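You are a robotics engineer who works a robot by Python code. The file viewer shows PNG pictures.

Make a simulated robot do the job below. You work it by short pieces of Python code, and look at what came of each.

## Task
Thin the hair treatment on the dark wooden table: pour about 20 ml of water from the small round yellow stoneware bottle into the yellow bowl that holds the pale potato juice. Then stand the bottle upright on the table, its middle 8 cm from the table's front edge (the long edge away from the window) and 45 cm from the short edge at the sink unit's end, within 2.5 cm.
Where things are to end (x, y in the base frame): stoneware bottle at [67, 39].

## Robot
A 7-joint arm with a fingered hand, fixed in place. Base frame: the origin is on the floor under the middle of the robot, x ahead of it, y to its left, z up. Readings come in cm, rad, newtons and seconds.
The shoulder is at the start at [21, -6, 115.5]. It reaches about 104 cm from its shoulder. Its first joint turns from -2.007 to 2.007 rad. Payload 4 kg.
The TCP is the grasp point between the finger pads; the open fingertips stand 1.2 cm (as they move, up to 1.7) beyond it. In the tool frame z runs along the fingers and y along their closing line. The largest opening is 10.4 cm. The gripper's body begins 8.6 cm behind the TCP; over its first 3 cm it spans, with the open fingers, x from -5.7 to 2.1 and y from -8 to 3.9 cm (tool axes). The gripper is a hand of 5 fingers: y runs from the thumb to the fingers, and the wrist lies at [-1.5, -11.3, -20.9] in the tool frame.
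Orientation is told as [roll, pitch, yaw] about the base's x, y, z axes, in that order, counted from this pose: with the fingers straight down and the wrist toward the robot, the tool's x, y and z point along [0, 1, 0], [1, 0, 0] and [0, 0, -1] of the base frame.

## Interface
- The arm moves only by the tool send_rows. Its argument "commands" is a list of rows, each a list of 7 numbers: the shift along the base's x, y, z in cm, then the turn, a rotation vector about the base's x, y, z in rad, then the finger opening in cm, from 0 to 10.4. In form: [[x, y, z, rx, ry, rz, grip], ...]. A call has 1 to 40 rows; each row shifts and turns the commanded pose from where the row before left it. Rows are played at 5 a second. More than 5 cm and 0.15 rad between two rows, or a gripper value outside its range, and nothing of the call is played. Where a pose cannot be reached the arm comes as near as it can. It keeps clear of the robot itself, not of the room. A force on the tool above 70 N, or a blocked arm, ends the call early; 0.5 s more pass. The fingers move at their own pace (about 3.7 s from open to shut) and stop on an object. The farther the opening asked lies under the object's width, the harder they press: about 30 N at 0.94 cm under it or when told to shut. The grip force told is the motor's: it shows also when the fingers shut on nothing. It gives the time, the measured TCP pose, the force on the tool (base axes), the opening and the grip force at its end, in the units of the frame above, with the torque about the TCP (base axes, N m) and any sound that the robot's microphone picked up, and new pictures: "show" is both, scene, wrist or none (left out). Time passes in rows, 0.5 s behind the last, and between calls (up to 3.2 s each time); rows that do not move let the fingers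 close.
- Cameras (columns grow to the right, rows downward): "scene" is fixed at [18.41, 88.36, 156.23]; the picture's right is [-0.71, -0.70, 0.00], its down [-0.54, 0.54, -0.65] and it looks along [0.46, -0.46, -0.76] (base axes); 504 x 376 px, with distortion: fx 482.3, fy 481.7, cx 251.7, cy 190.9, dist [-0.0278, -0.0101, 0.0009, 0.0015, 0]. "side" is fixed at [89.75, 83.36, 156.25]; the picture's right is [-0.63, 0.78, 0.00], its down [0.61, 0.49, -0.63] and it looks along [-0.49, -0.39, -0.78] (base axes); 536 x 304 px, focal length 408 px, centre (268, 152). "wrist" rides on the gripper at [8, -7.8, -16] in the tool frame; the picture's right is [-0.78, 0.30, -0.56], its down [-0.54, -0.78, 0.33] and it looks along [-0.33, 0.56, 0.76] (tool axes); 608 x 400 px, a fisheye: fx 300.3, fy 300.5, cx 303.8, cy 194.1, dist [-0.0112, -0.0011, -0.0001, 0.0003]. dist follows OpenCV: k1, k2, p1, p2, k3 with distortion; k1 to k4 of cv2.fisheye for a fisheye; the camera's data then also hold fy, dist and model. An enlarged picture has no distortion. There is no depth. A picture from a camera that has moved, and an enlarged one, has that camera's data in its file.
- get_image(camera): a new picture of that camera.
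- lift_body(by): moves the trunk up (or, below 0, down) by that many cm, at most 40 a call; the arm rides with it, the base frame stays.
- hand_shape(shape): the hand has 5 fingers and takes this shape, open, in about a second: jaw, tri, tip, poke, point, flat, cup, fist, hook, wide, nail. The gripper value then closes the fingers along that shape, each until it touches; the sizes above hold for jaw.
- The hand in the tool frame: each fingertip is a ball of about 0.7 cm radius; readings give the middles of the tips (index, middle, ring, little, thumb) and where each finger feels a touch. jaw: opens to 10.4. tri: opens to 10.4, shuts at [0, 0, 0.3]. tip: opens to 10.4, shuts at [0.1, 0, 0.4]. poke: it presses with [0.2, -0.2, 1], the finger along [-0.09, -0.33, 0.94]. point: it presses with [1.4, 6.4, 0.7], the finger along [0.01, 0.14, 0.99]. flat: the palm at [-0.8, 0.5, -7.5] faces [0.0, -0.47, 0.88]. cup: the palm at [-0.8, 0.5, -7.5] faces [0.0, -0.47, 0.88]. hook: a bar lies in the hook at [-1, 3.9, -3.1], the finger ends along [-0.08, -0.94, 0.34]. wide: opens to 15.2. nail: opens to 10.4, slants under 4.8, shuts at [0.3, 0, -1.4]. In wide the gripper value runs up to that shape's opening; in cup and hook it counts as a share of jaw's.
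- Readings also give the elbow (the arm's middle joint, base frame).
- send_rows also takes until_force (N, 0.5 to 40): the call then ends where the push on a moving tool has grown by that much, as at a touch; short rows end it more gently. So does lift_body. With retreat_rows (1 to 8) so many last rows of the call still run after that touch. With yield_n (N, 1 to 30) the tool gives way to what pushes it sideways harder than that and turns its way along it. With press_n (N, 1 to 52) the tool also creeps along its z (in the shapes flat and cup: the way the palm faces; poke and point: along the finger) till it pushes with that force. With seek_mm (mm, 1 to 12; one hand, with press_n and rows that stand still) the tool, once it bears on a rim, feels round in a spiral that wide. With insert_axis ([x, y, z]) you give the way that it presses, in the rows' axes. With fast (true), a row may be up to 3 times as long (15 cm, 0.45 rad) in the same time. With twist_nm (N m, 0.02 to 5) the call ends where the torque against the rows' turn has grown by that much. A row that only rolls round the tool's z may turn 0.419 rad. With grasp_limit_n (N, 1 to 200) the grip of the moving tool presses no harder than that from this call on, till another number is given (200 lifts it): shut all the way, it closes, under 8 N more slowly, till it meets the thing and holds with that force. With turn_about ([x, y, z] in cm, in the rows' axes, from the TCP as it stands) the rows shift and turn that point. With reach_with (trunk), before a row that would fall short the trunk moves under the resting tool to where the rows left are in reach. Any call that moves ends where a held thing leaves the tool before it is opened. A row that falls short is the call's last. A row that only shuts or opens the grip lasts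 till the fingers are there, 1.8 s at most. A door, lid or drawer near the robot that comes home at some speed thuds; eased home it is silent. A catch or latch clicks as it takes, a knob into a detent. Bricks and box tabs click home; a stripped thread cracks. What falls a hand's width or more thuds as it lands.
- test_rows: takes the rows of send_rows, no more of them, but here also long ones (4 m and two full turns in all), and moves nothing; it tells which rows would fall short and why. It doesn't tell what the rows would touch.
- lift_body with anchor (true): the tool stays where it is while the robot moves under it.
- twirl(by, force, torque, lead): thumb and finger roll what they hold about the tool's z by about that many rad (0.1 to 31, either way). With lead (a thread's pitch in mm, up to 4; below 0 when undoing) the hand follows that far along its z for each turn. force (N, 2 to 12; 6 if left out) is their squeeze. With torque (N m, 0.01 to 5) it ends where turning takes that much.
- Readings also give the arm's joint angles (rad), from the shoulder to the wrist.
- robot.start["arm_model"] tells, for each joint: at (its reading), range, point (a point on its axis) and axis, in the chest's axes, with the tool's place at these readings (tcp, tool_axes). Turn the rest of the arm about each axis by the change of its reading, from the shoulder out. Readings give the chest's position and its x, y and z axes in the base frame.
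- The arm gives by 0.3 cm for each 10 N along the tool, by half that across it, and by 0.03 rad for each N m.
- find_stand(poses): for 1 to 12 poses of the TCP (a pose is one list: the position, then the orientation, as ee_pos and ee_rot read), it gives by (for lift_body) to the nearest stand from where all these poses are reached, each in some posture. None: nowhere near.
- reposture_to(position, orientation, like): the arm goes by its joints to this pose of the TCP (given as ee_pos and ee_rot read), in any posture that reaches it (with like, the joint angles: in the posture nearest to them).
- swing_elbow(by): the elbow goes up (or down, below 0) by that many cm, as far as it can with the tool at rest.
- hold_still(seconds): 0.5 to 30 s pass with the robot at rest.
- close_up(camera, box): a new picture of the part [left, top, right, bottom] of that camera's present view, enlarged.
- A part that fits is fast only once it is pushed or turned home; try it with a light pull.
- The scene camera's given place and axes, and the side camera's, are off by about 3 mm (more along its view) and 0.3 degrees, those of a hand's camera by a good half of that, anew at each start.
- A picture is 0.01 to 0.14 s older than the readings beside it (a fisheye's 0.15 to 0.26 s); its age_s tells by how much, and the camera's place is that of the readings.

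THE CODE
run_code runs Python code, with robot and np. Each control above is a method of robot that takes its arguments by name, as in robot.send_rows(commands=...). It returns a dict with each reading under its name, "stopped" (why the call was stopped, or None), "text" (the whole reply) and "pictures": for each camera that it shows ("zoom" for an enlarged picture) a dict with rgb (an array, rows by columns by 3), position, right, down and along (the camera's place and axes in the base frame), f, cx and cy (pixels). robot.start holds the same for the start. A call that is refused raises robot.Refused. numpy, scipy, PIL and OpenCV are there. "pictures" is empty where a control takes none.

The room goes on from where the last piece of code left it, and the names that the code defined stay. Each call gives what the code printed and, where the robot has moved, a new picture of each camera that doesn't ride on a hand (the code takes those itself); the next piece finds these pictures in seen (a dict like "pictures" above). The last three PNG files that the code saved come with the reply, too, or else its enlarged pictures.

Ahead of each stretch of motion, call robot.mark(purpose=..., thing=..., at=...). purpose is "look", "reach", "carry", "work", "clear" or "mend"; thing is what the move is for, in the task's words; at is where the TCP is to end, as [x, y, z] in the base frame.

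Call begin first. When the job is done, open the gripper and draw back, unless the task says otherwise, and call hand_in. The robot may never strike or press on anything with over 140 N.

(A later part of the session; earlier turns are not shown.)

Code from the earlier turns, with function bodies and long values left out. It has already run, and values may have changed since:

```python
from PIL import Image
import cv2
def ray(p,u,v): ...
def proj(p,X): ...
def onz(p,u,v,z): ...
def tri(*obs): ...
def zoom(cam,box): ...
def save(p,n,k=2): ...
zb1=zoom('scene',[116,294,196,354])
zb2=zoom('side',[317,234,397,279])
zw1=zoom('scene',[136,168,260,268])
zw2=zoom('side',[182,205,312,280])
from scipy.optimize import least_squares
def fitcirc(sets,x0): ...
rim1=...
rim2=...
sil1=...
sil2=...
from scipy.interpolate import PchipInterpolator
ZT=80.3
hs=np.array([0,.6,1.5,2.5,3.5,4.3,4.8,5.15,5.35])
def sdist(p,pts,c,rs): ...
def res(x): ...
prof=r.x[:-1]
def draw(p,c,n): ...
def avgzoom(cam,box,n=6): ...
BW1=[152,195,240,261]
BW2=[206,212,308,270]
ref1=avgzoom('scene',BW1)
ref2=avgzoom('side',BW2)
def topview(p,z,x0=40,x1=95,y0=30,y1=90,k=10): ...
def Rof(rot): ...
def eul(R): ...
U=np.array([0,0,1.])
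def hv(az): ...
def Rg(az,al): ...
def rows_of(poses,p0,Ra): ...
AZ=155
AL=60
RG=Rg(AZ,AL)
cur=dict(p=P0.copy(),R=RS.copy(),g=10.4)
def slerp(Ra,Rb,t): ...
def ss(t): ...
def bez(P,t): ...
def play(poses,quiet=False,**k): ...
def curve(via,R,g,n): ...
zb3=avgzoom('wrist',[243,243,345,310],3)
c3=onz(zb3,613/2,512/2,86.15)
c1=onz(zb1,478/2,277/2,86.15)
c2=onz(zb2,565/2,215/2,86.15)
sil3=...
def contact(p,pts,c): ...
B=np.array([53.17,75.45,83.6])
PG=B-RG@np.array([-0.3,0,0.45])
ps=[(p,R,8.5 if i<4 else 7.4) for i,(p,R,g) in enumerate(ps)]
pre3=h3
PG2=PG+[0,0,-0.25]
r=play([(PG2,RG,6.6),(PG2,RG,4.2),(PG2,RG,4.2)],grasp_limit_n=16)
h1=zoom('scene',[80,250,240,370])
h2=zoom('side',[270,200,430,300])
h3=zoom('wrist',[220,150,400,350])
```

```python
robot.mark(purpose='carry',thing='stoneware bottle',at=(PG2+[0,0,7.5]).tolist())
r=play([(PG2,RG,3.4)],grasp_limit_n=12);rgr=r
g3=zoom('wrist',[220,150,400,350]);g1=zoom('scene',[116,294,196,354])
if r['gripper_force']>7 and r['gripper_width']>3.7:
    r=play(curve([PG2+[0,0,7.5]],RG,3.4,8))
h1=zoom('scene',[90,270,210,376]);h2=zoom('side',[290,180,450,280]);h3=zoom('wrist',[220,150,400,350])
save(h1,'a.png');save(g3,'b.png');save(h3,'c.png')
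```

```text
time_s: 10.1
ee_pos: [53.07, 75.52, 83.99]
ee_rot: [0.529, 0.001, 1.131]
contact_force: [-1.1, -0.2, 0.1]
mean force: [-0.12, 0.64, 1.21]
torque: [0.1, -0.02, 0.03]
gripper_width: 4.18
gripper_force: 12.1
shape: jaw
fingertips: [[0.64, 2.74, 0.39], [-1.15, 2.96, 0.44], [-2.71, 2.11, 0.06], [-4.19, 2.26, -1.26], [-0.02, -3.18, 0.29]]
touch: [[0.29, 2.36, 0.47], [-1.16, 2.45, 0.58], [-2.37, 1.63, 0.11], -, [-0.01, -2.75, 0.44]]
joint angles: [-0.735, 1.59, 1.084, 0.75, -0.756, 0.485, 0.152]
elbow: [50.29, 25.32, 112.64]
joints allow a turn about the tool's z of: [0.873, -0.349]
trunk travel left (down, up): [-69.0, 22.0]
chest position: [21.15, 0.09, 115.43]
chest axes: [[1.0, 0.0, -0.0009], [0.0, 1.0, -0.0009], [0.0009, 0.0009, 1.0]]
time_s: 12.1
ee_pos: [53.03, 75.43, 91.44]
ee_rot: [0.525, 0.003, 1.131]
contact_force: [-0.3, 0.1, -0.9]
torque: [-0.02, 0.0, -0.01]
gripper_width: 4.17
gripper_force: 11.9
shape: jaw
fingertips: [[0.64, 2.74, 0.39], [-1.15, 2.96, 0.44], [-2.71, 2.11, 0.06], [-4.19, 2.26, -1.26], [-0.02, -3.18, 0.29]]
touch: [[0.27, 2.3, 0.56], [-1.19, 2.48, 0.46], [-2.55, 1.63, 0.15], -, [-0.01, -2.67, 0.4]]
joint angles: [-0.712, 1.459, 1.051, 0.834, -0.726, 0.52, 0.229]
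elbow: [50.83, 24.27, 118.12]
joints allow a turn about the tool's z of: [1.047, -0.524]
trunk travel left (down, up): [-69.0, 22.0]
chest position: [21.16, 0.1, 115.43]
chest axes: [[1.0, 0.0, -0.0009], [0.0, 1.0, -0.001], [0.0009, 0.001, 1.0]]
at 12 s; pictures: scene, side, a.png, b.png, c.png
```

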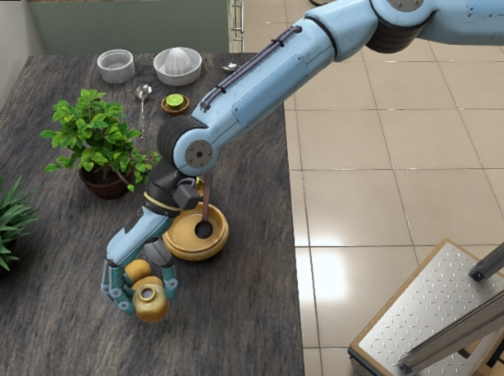

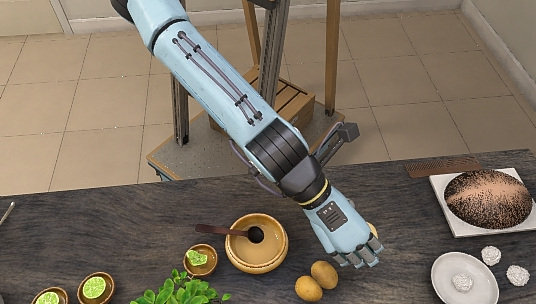

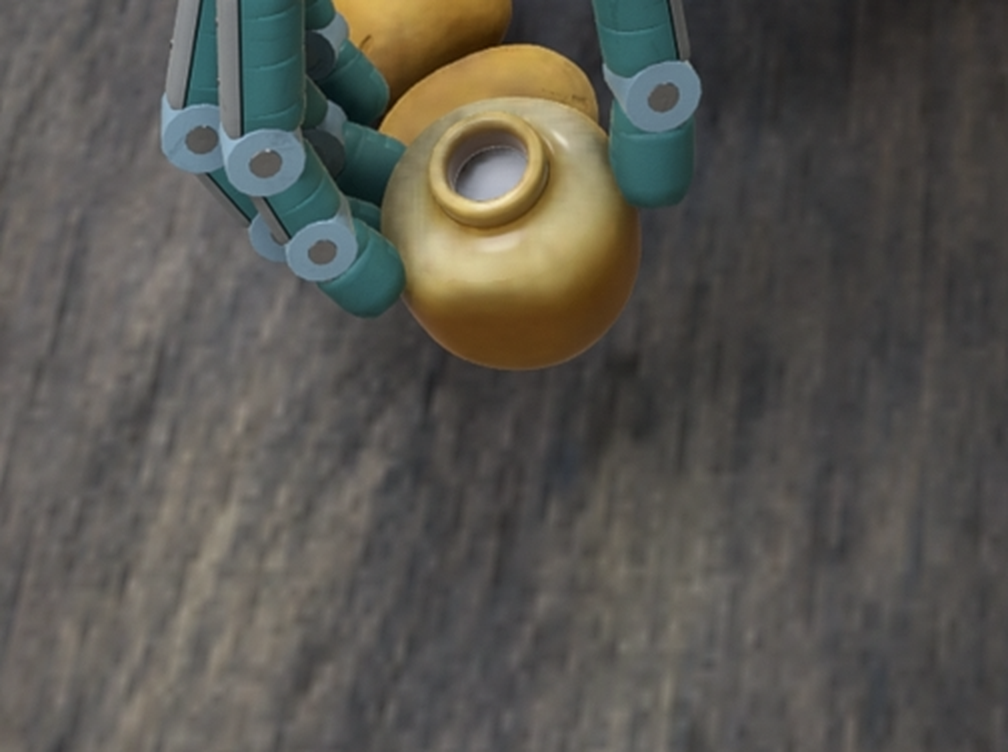

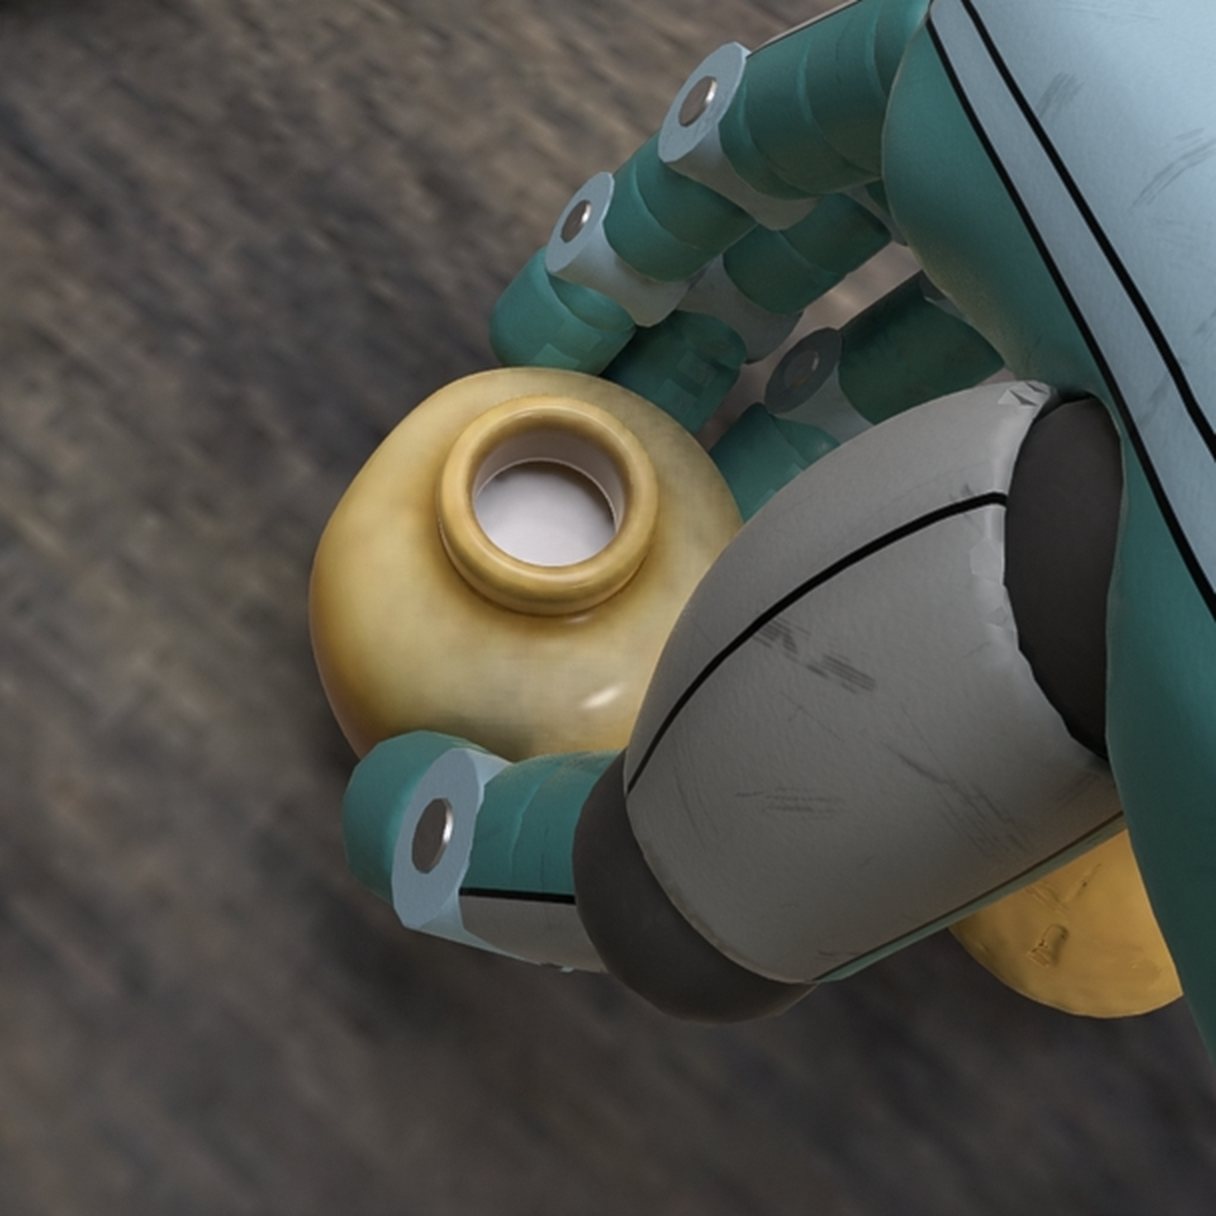

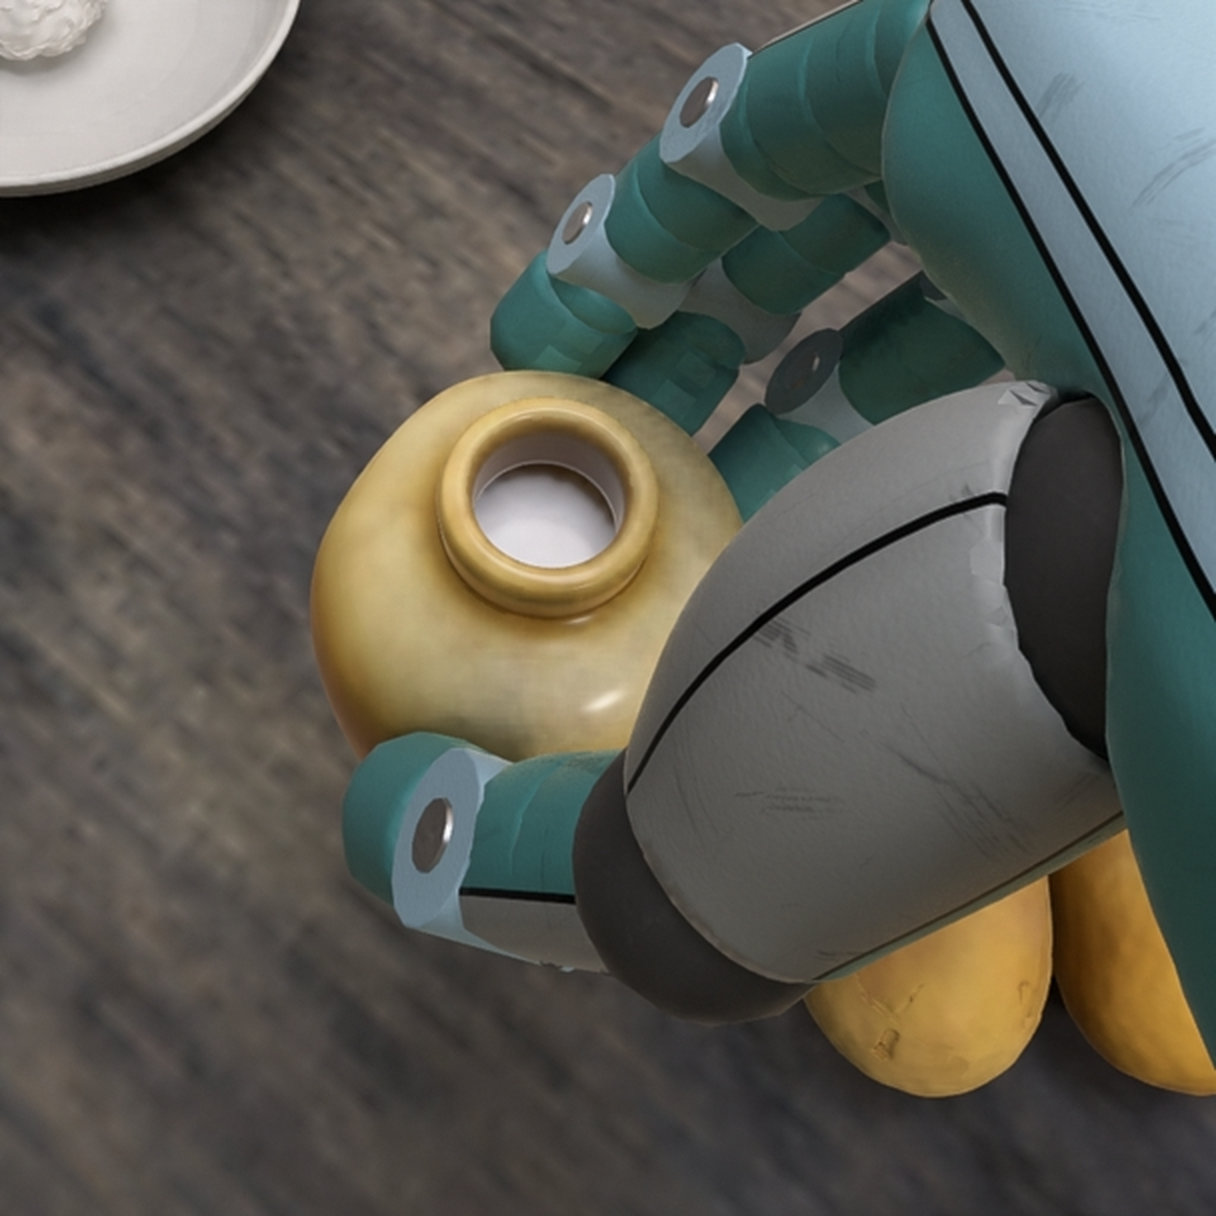

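```python
Rm=Rof(rgr['ee_rot']);Pm=np.array(rgr['ee_pos'])
m_w=onz(g3,547/2,497/2,86.2);print(m_w, onz(pre3,552/2,488/2,86.2))
MT=Rm.T@(m_w-Pm);AT=Rm.T@U;print('mouth in tool',MT,AT)
print('lifted, predicted mouth px',proj(h1,np.array(r['ee_pos'])+Rof(r['ee_rot'])@MT)*2)
fo=PchipInterpolator(hs,prof)
def Vmodel(wall=0.3,floor=0.4,rn=0.85):
    from scipy.ndimage import distance_transform_edt
    d=0.02;rr,hh=np.meshgrid(np.arange(0,3,d),np.arange(-.2,6.2,d))
    ins=(hh>=0)&(rr<=np.where(hh<=5.35,fo(np.clip(hh,0,5.35)),1.22))
    dist=distance_transform_edt(ins)*d
    h=hh[:,0];ri=((dist>wall).sum(1))*d;ri[h<floor]=0;ri[h>5.3]=rn;ri[h>5.9]=0
    g=np.arange(-2.7,2.7,.05)+.025;X,Y,Z=np.meshgrid(g,g,np.arange(0,5.9,.05)+.025,indexing='ij')
    m=np.hypot(X,Y)<np.interp(Z,h,ri);X=X[m];Z=Z[m]
    def V(th):
        t=np.radians(th);lip=5.72*np.cos(t)-1.03*np.sin(t)+0.18
        return ((Z*np.cos(t)-X*np.sin(t))<lip).sum()*.05**3
    return V
for wl in (.15,.25,.37):
    V=Vmodel(wl);print(wl,[(t,round(V(t),1)) for t in (0,30,40,45,50,55,60,65,70,75,80,85,90,95,100,110)])
BC=np.array([62.7,58.7,0]);AZP=145
tv=hv(AZP);yv=hv(AZP-90)
def pourpose(th,clear=0.9):
    R=Rg(AZP,AL+th);t=np.radians(th)
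    h=np.linspace(0,5.35,60);low=np.min((h-5.9)*np.cos(t)-(fo(h)-1.0)*np.sin(t))
    lip=BC-0.9*tv+1.5*yv+U*(84.95+clear-low)
    mouth=lip-1.0*(tv*np.cos(t)-U*np.sin(t))
    return mouth-R@MT,R,3.4
for th in (0,20,40,60,80,100): p,R,_=pourpose(th);print(th,p,'cam',p+R@[8,-7.8,-16],'wrist',p+R@[-1.5,-11.3,-20.9])
print(robot.test_rows(commands=rows_of([pourpose(t) for t in range(20,111,5)],cur['p'],cur['R']))['text'])
```

```text
[52.94 75.1  86.2 ] [53.13 75.25 86.2 ]
mouth in tool [ 1.07 -0.44 -1.94] [ 0.5  -0.   -0.86]
lifted, predicted mouth px [[487.09 165.7 ]]
0.15 [(0, np.float64(81.6)), (30, np.float64(78.0)), (40, np.float64(73.4)), (45, np.float64(70.1)), (50, np.float64(66.7)), (55, np.float64(62.3)), (60, np.float64(57.1)), (65, np.float64(51.2)), (70, np.float64(44.8)), (75, np.float64(38.7)), (80, np.float64(32.8)), (85, np.float64(27.1)), (90, np.float64(21.7)), (95, np.float64(16.6)), (100, np.float64(12.0)), (110, np.float64(5.6))]
0.25 [(0, np.float64(73.9)), (30, np.float64(71.1)), (40, np.float64(67.1)), (45, np.float64(64.1)), (50, np.float64(61.1)), (55, np.float64(57.1)), (60, np.float64(52.4)), (65, np.float64(46.9)), (70, np.float64(40.9)), (75, np.float64(35.1)), (80, np.float64(29.4)), (85, np.float64(24.0)), (90, np.float64(18.9)), (95, np.float64(14.1)), (100, np.float64(9.9)), (110, np.float64(4.2))]
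0.37 [(0, np.float64(65.2)), (30, np.float64(63.0)), (40, np.float64(59.7)), (45, np.float64(57.2)), (50, np.float64(54.5)), (55, np.float64(51.0)), (60, np.float64(46.8)), (65, np.float64(41.9)), (70, np.float64(36.3)), (75, np.float64(30.9)), (80, np.float64(25.6)), (85, np.float64(20.5)), (90, np.float64(15.7)), (95, np.float64(11.4)), (100, np.float64(7.6)), (110, np.float64(2.9))]
0 [65.33 59.22 89.54] cam [ 61.74  52.22 107.4 ] wrist [ 68.47  43.23 106.89]
20 [65.9  58.82 89.96] cam [ 57.25  55.36 107.1 ] wrist [ 63.61  46.64 110.28]
40 [66.31 58.54 89.88] cam [ 53.11  58.26 104.25] wrist [ 58.07  50.52 110.72]
60 [66.51 58.4  89.31] cam [49.81 60.57 99.17] wrist [ 52.53  54.39 108.16]
80 [66.47 58.43 88.61] cam [47.74 62.02 92.77] wrist [ 47.66  57.8  103.2 ]
100 [66.2  58.62 88.39] cam [47.16 62.42 86.35] wrist [44.05 60.33 96.95]
every row is in reach
fingertips at the last pose, as now bent (base frame): [[67.7, 60.7, 87.7], [68.1, 60.7, 89.4], [67.6, 60.1, 91.1], [66.9, 60.9, 92.7], [64.4, 55.9, 88.3]]
at 12 s; pictures: scene, side
```

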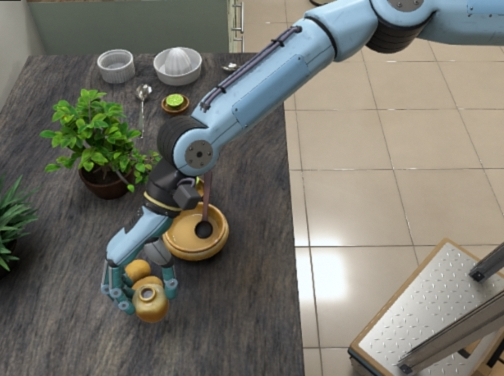

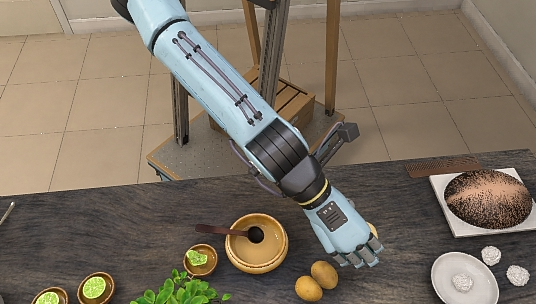

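```python
from scipy.ndimage import gaussian_filter, map_coordinates
def polar(p,c,z,rs,azs):
    A,Rr=np.meshgrid(np.radians(azs),rs)
    uv=proj(p,np.stack([c[0]+(Rr*np.cos(A)).ravel(),c[1]+(Rr*np.sin(A)).ravel(),np.full(A.size,z)],1))
    im=p.get('avg',p['rgb']).astype(float)
    return np.stack([map_coordinates(im[...,k],[uv[:,1]-.5,uv[:,0]-.5],order=1).reshape(A.shape) for k in range(3)],-1)
def ortho(p,c,z,half=6.5,k=60,circ=None):
    g=np.arange(-half,half,1/k);X,Y=np.meshgrid(c[0]+g,c[1]-g)
    uv=proj(p,np.stack([X.ravel(),Y.ravel(),np.full(X.size,z)],1)).reshape(*X.shape,2).astype(np.float32)-.5
    im=cv2.remap(p['rgb'],uv[...,0],uv[...,1],cv2.INTER_CUBIC)
    if circ:
        for a in range(0,360,10): cv2.circle(im,(int(round((half+circ*np.cos(np.radians(a)))*k)),int(round((half-circ*np.sin(np.radians(a)))*k))),1,(0,0,255),-1)
    return im
L1=[(520,217),(440,228),(370,253),(300,303),(258,362),(240,430),(248,495),(290,565),(660,251),(715,295),(752,355),(763,420),(756,470)]
L2=[(540,129),(460,141),(392,183),(320,265),(305,350),(322,425),(365,488),(640,153),(700,192),(748,258),(765,340),(752,420),(712,482)]
f1=fitcirc([(ref1,L1,2),(ref2,L2,2)],[62.7,58.7,82.6,4.2]);print(f1)
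def fit2(p,pts,z,k=2):
    X=np.array([onz(p,u/k,v/k,z)[:2] for u,v in pts])
    q=least_squares(lambda x:np.hypot(*(X-x[:2]).T)-x[2],[62.7,58.7,4.3]);return q.x,q.fun.std()
Z0=82.6
a1=fit2(ref1,L1,Z0);a2=fit2(ref2,L2,Z0);print(a1,a2)
print(fit2(zw1,rim1,84.72),fit2(zw2,rim2,84.72))
Image.fromarray(np.hstack([ortho(ref1,a1[0],Z0,circ=a1[0][2]),ortho(ref2,a2[0],Z0,circ=a2[0][2])])).save('a.png')
```

```text
(array([62.68, 58.67, 82.59,  4.33]), np.float64(0.189))
(array([62.76, 58.4 ,  4.28]), np.float64(0.02323022595027204)) (array([62.76, 58.95,  4.33]), np.float64(0.035929546103730205))
(array([62.71, 58.45,  5.46]), np.float64(0.03203449846007939)) (array([62.74, 58.91,  5.48]), np.float64(0.052239556168274026))
at 12 s; pictures: a.png
```

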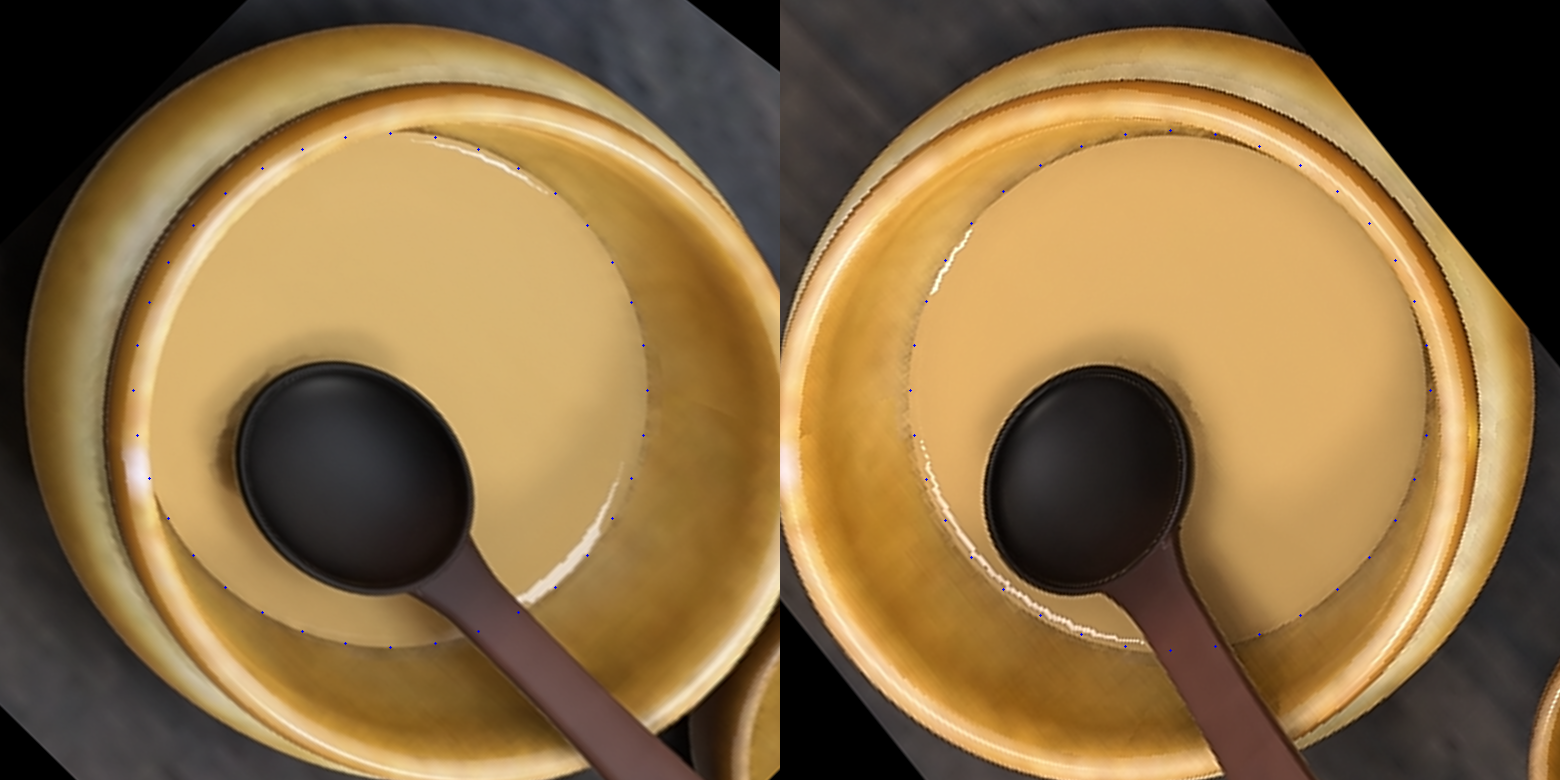

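```python
pe,Re,_=pourpose(30)
robot.mark(purpose='carry',thing='stoneware bottle',at=pe.tolist())
n=16;ps=[];p0=cur['p'].copy()
for i in range(1,n+1):
    u=ss(min(1,i/13));th=30*ss(np.clip((i-5)/(n-5),0,1))
    ps.append((bez([p0,(p0+pe)/2+[0,0,1.5],pe],u),Rg(AZ+(AZP-AZ)*u,AL+th),3.4))
r=play(ps,show='wrist');TH=30
WB=[205,150,405,370]
h1=zoom('scene',[120,160,270,272]);h2=zoom('side',[170,190,330,280]);h3=zoom('wrist',WB)
save(h1,'a.png');save(h2,'b.png');save(h3,'c.png')
```

```text
time_s: 15.7
ee_pos: [66.24, 58.58, 90.07]
ee_rot: [-0.001, 0.0, 0.963]
contact_force: [-0.5, 0.7, -0.6]
torque: [0.01, 0.01, -0.03]
gripper_width: 4.18
gripper_force: 12.1
shape: jaw
fingertips: [[0.64, 2.74, 0.39], [-1.15, 2.96, 0.44], [-2.71, 2.11, 0.06], [-4.19, 2.26, -1.26], [-0.02, -3.18, 0.29]]
touch: [[0.46, 2.23, 0.53], [-1.09, 2.37, 0.5], [-2.5, 1.58, 0.11], -, [-0.06, -2.75, 0.35]]
joint angles: [-0.773, 1.025, 0.283, 1.351, -0.92, 0.209, 0.731]
elbow: [47.64, 21.53, 134.15]
joints allow a turn about the tool's z of: [1.745, -1.396]
trunk travel left (down, up): [-69.0, 22.0]
chest position: [21.16, 0.07, 115.46]
chest axes: [[1.0, -0.0001, -0.0009], [0.0001, 1.0, -0.0008], [0.0009, 0.0008, 1.0]]
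at 16 s; pictures: scene, side, a.png, b.png, c.png
```

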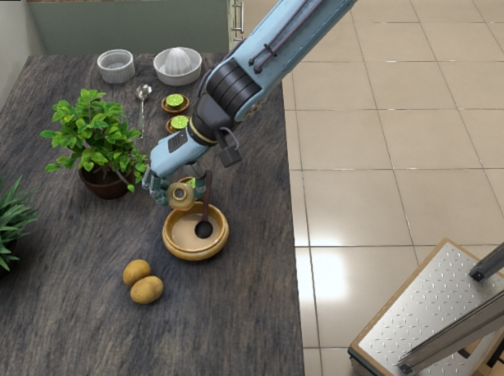

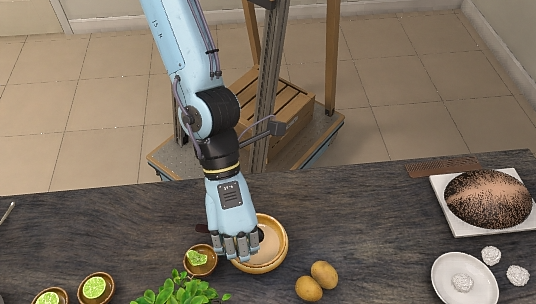

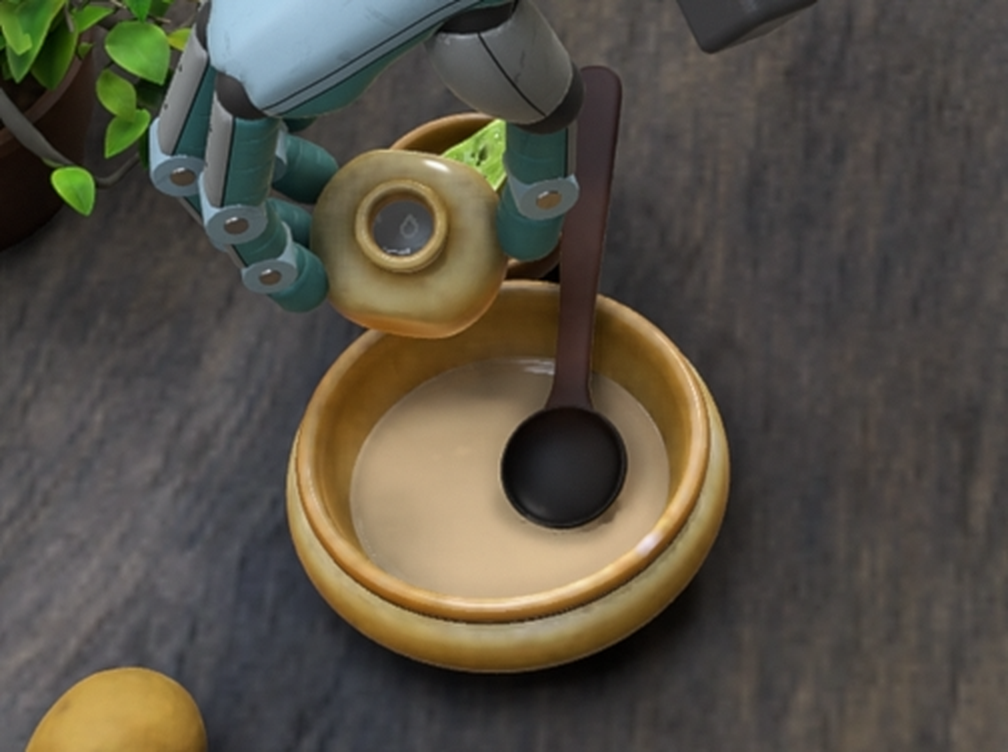

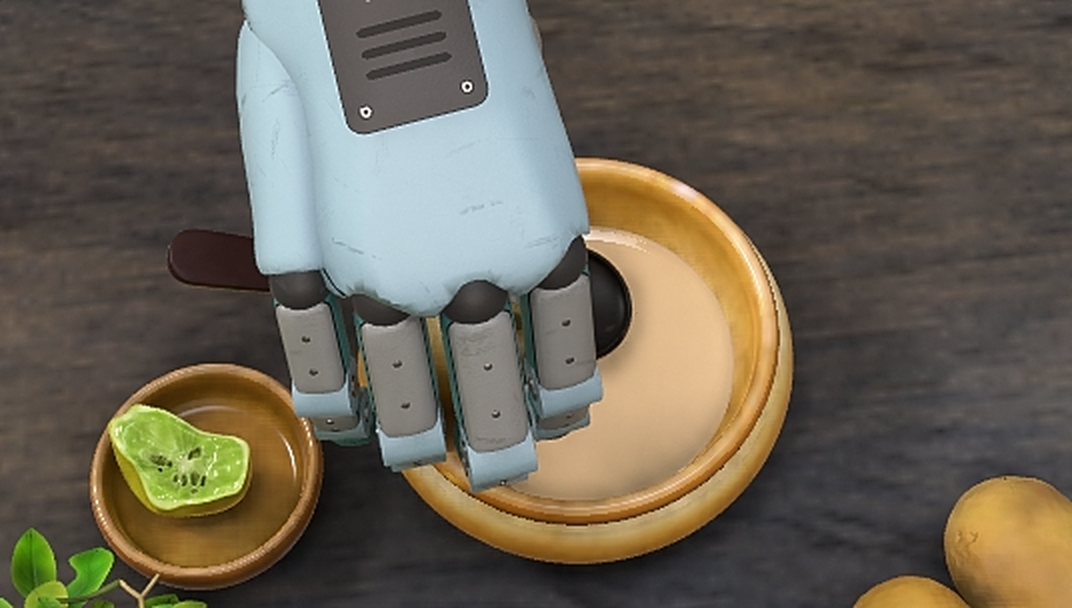

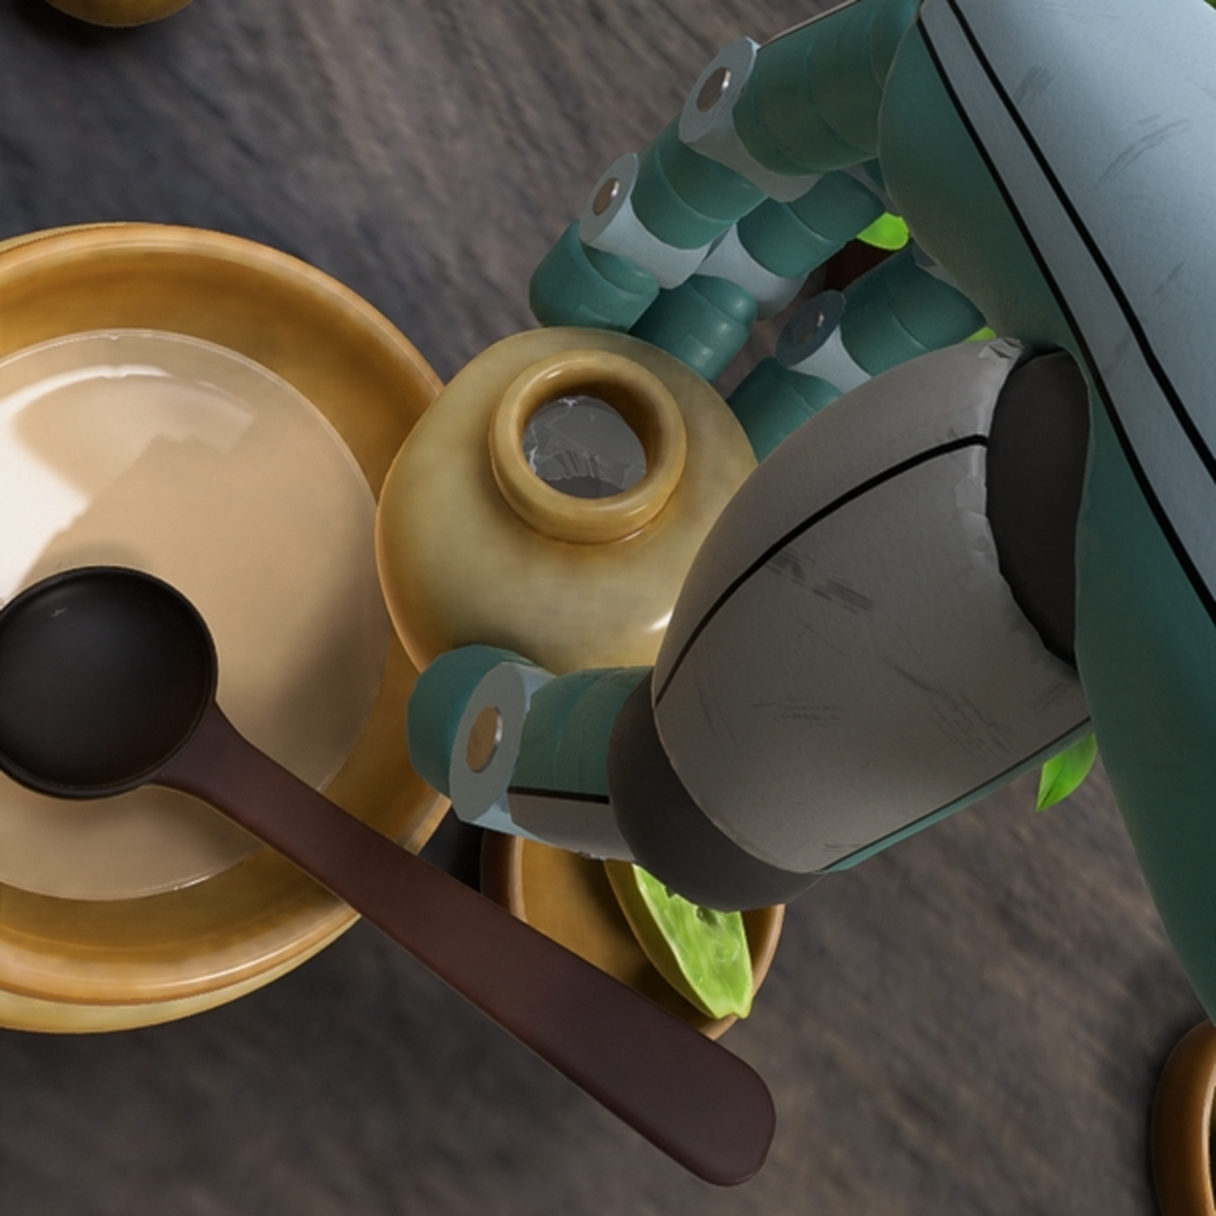

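```python
refb1=avgzoom('scene',BW1,4);refb2=avgzoom('side',BW2,4);refb3=avgzoom('wrist',[140,170,340,340],3)
print(refb3['f'],refb3['rgb'].shape)
Image.fromarray(np.hstack([ortho(refb1,a1[0],Z0,circ=a1[0][2]),ortho(refb2,a2[0],Z0,circ=a2[0][2])])).save('a.png')
save(refb3,'b.png');Image.fromarray(ortho(refb3,[62.7,58.7],Z0,circ=4.29)).save('c.png')
```

```text
753.1 (608, 608, 3)
at 16 s; pictures: a.png, b.png, c.png
```

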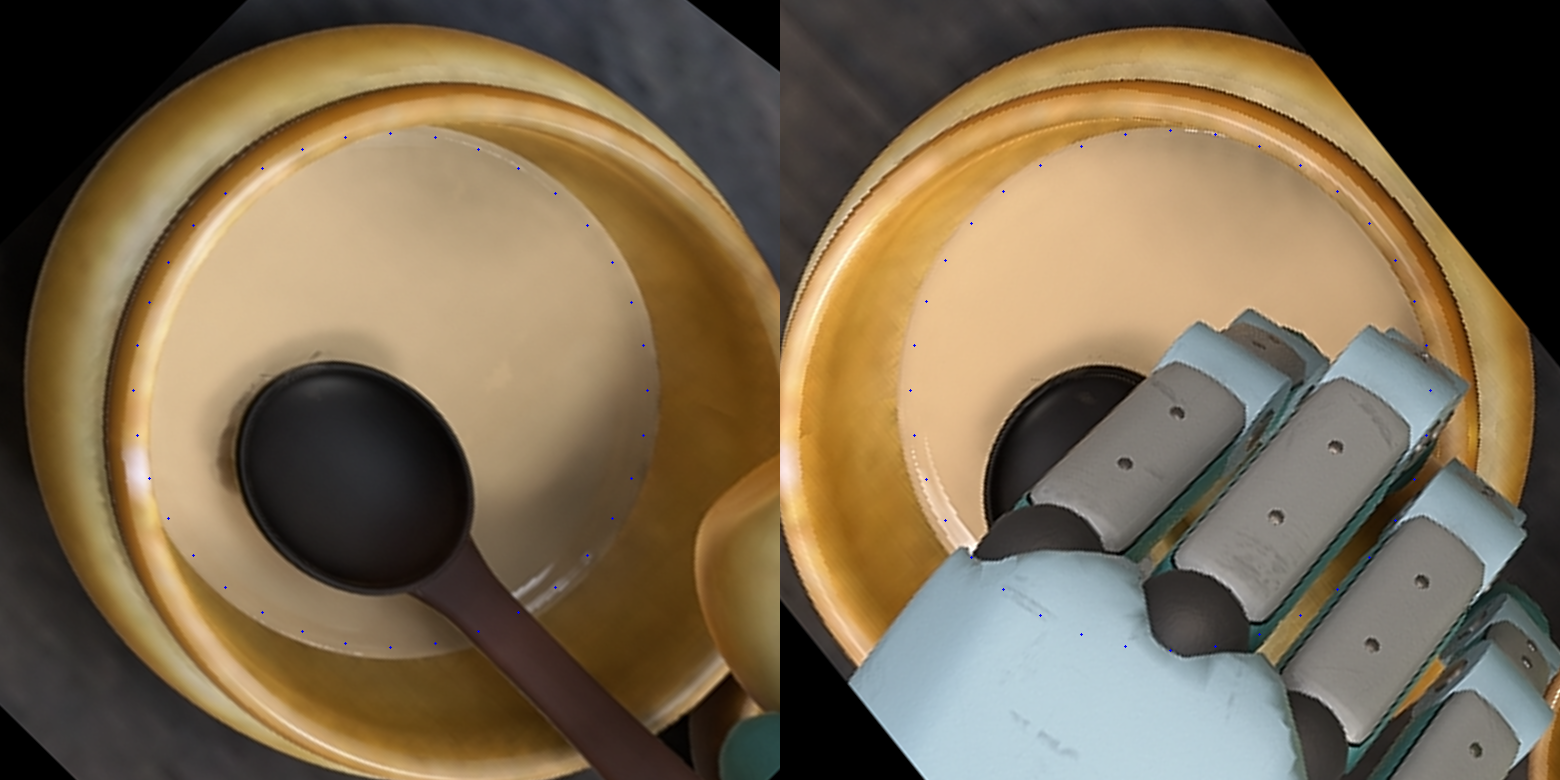

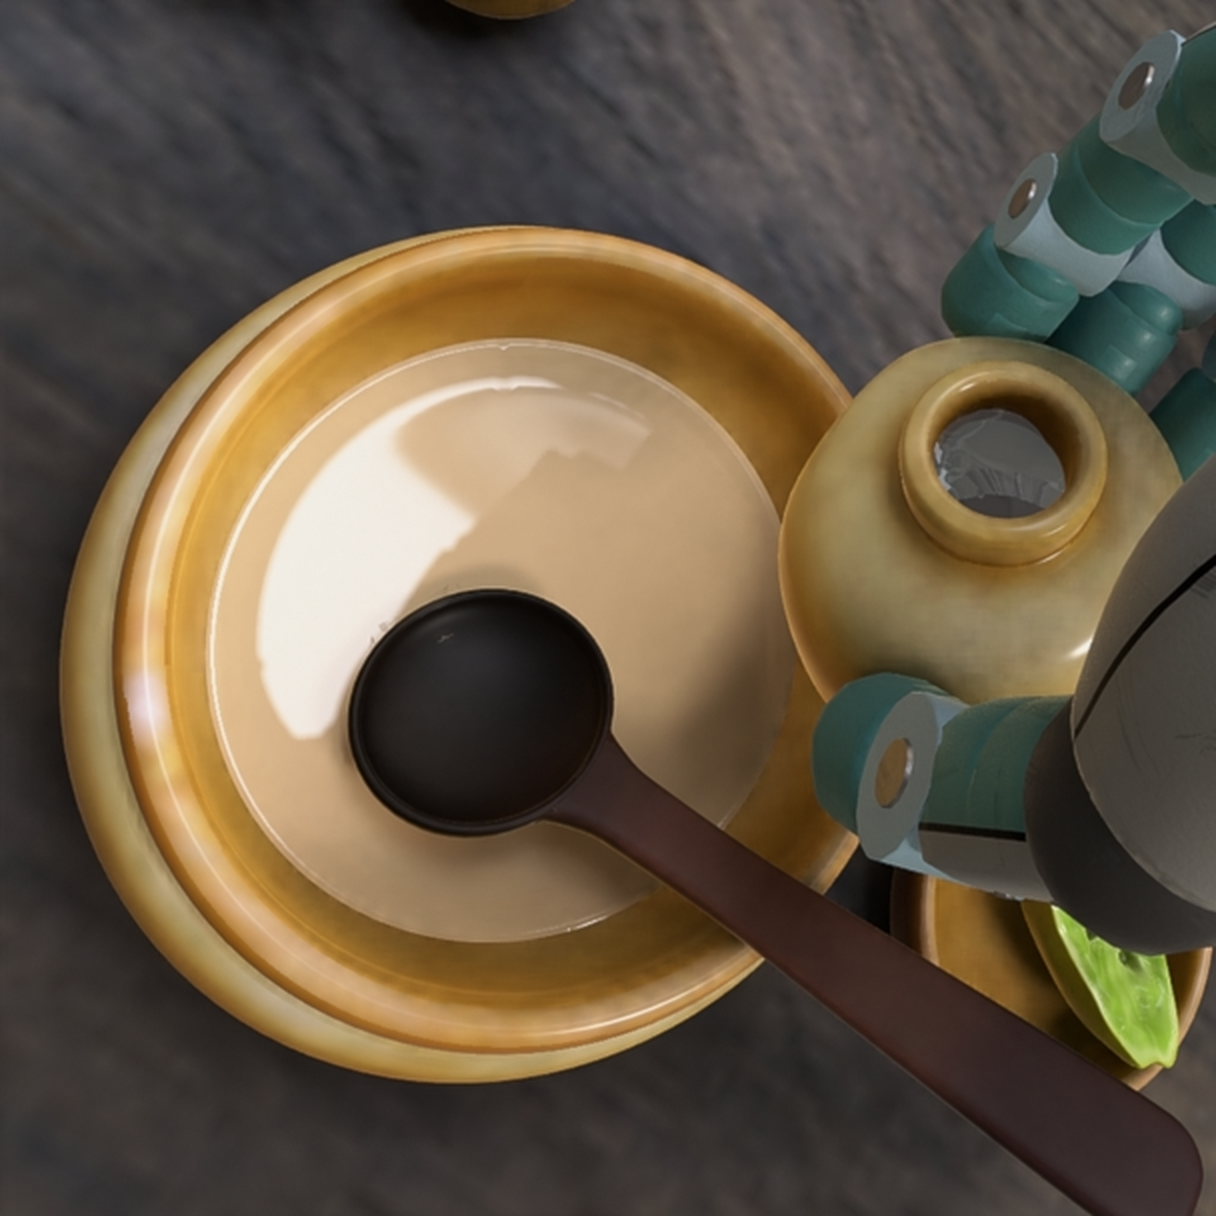

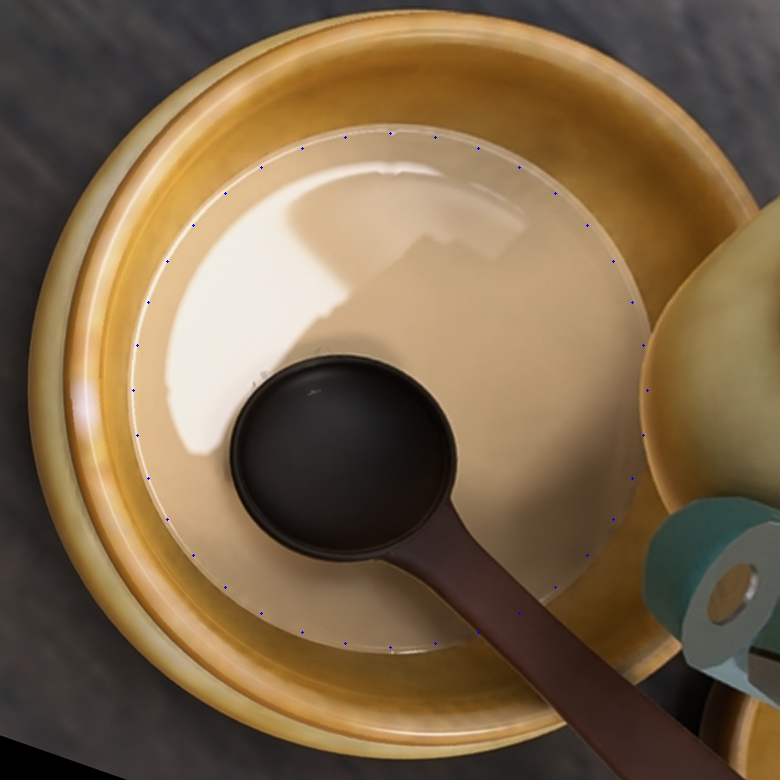

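```python
m3=avgzoom('wrist',[255,190,335,270],3);m1=avgzoom('scene',[150,170,230,230],4)
save(m3,'a.png');save(m1,'b.png');save(refb1,'c.png')
```

```text
at 16 s; pictures: a.png, b.png, c.png
```

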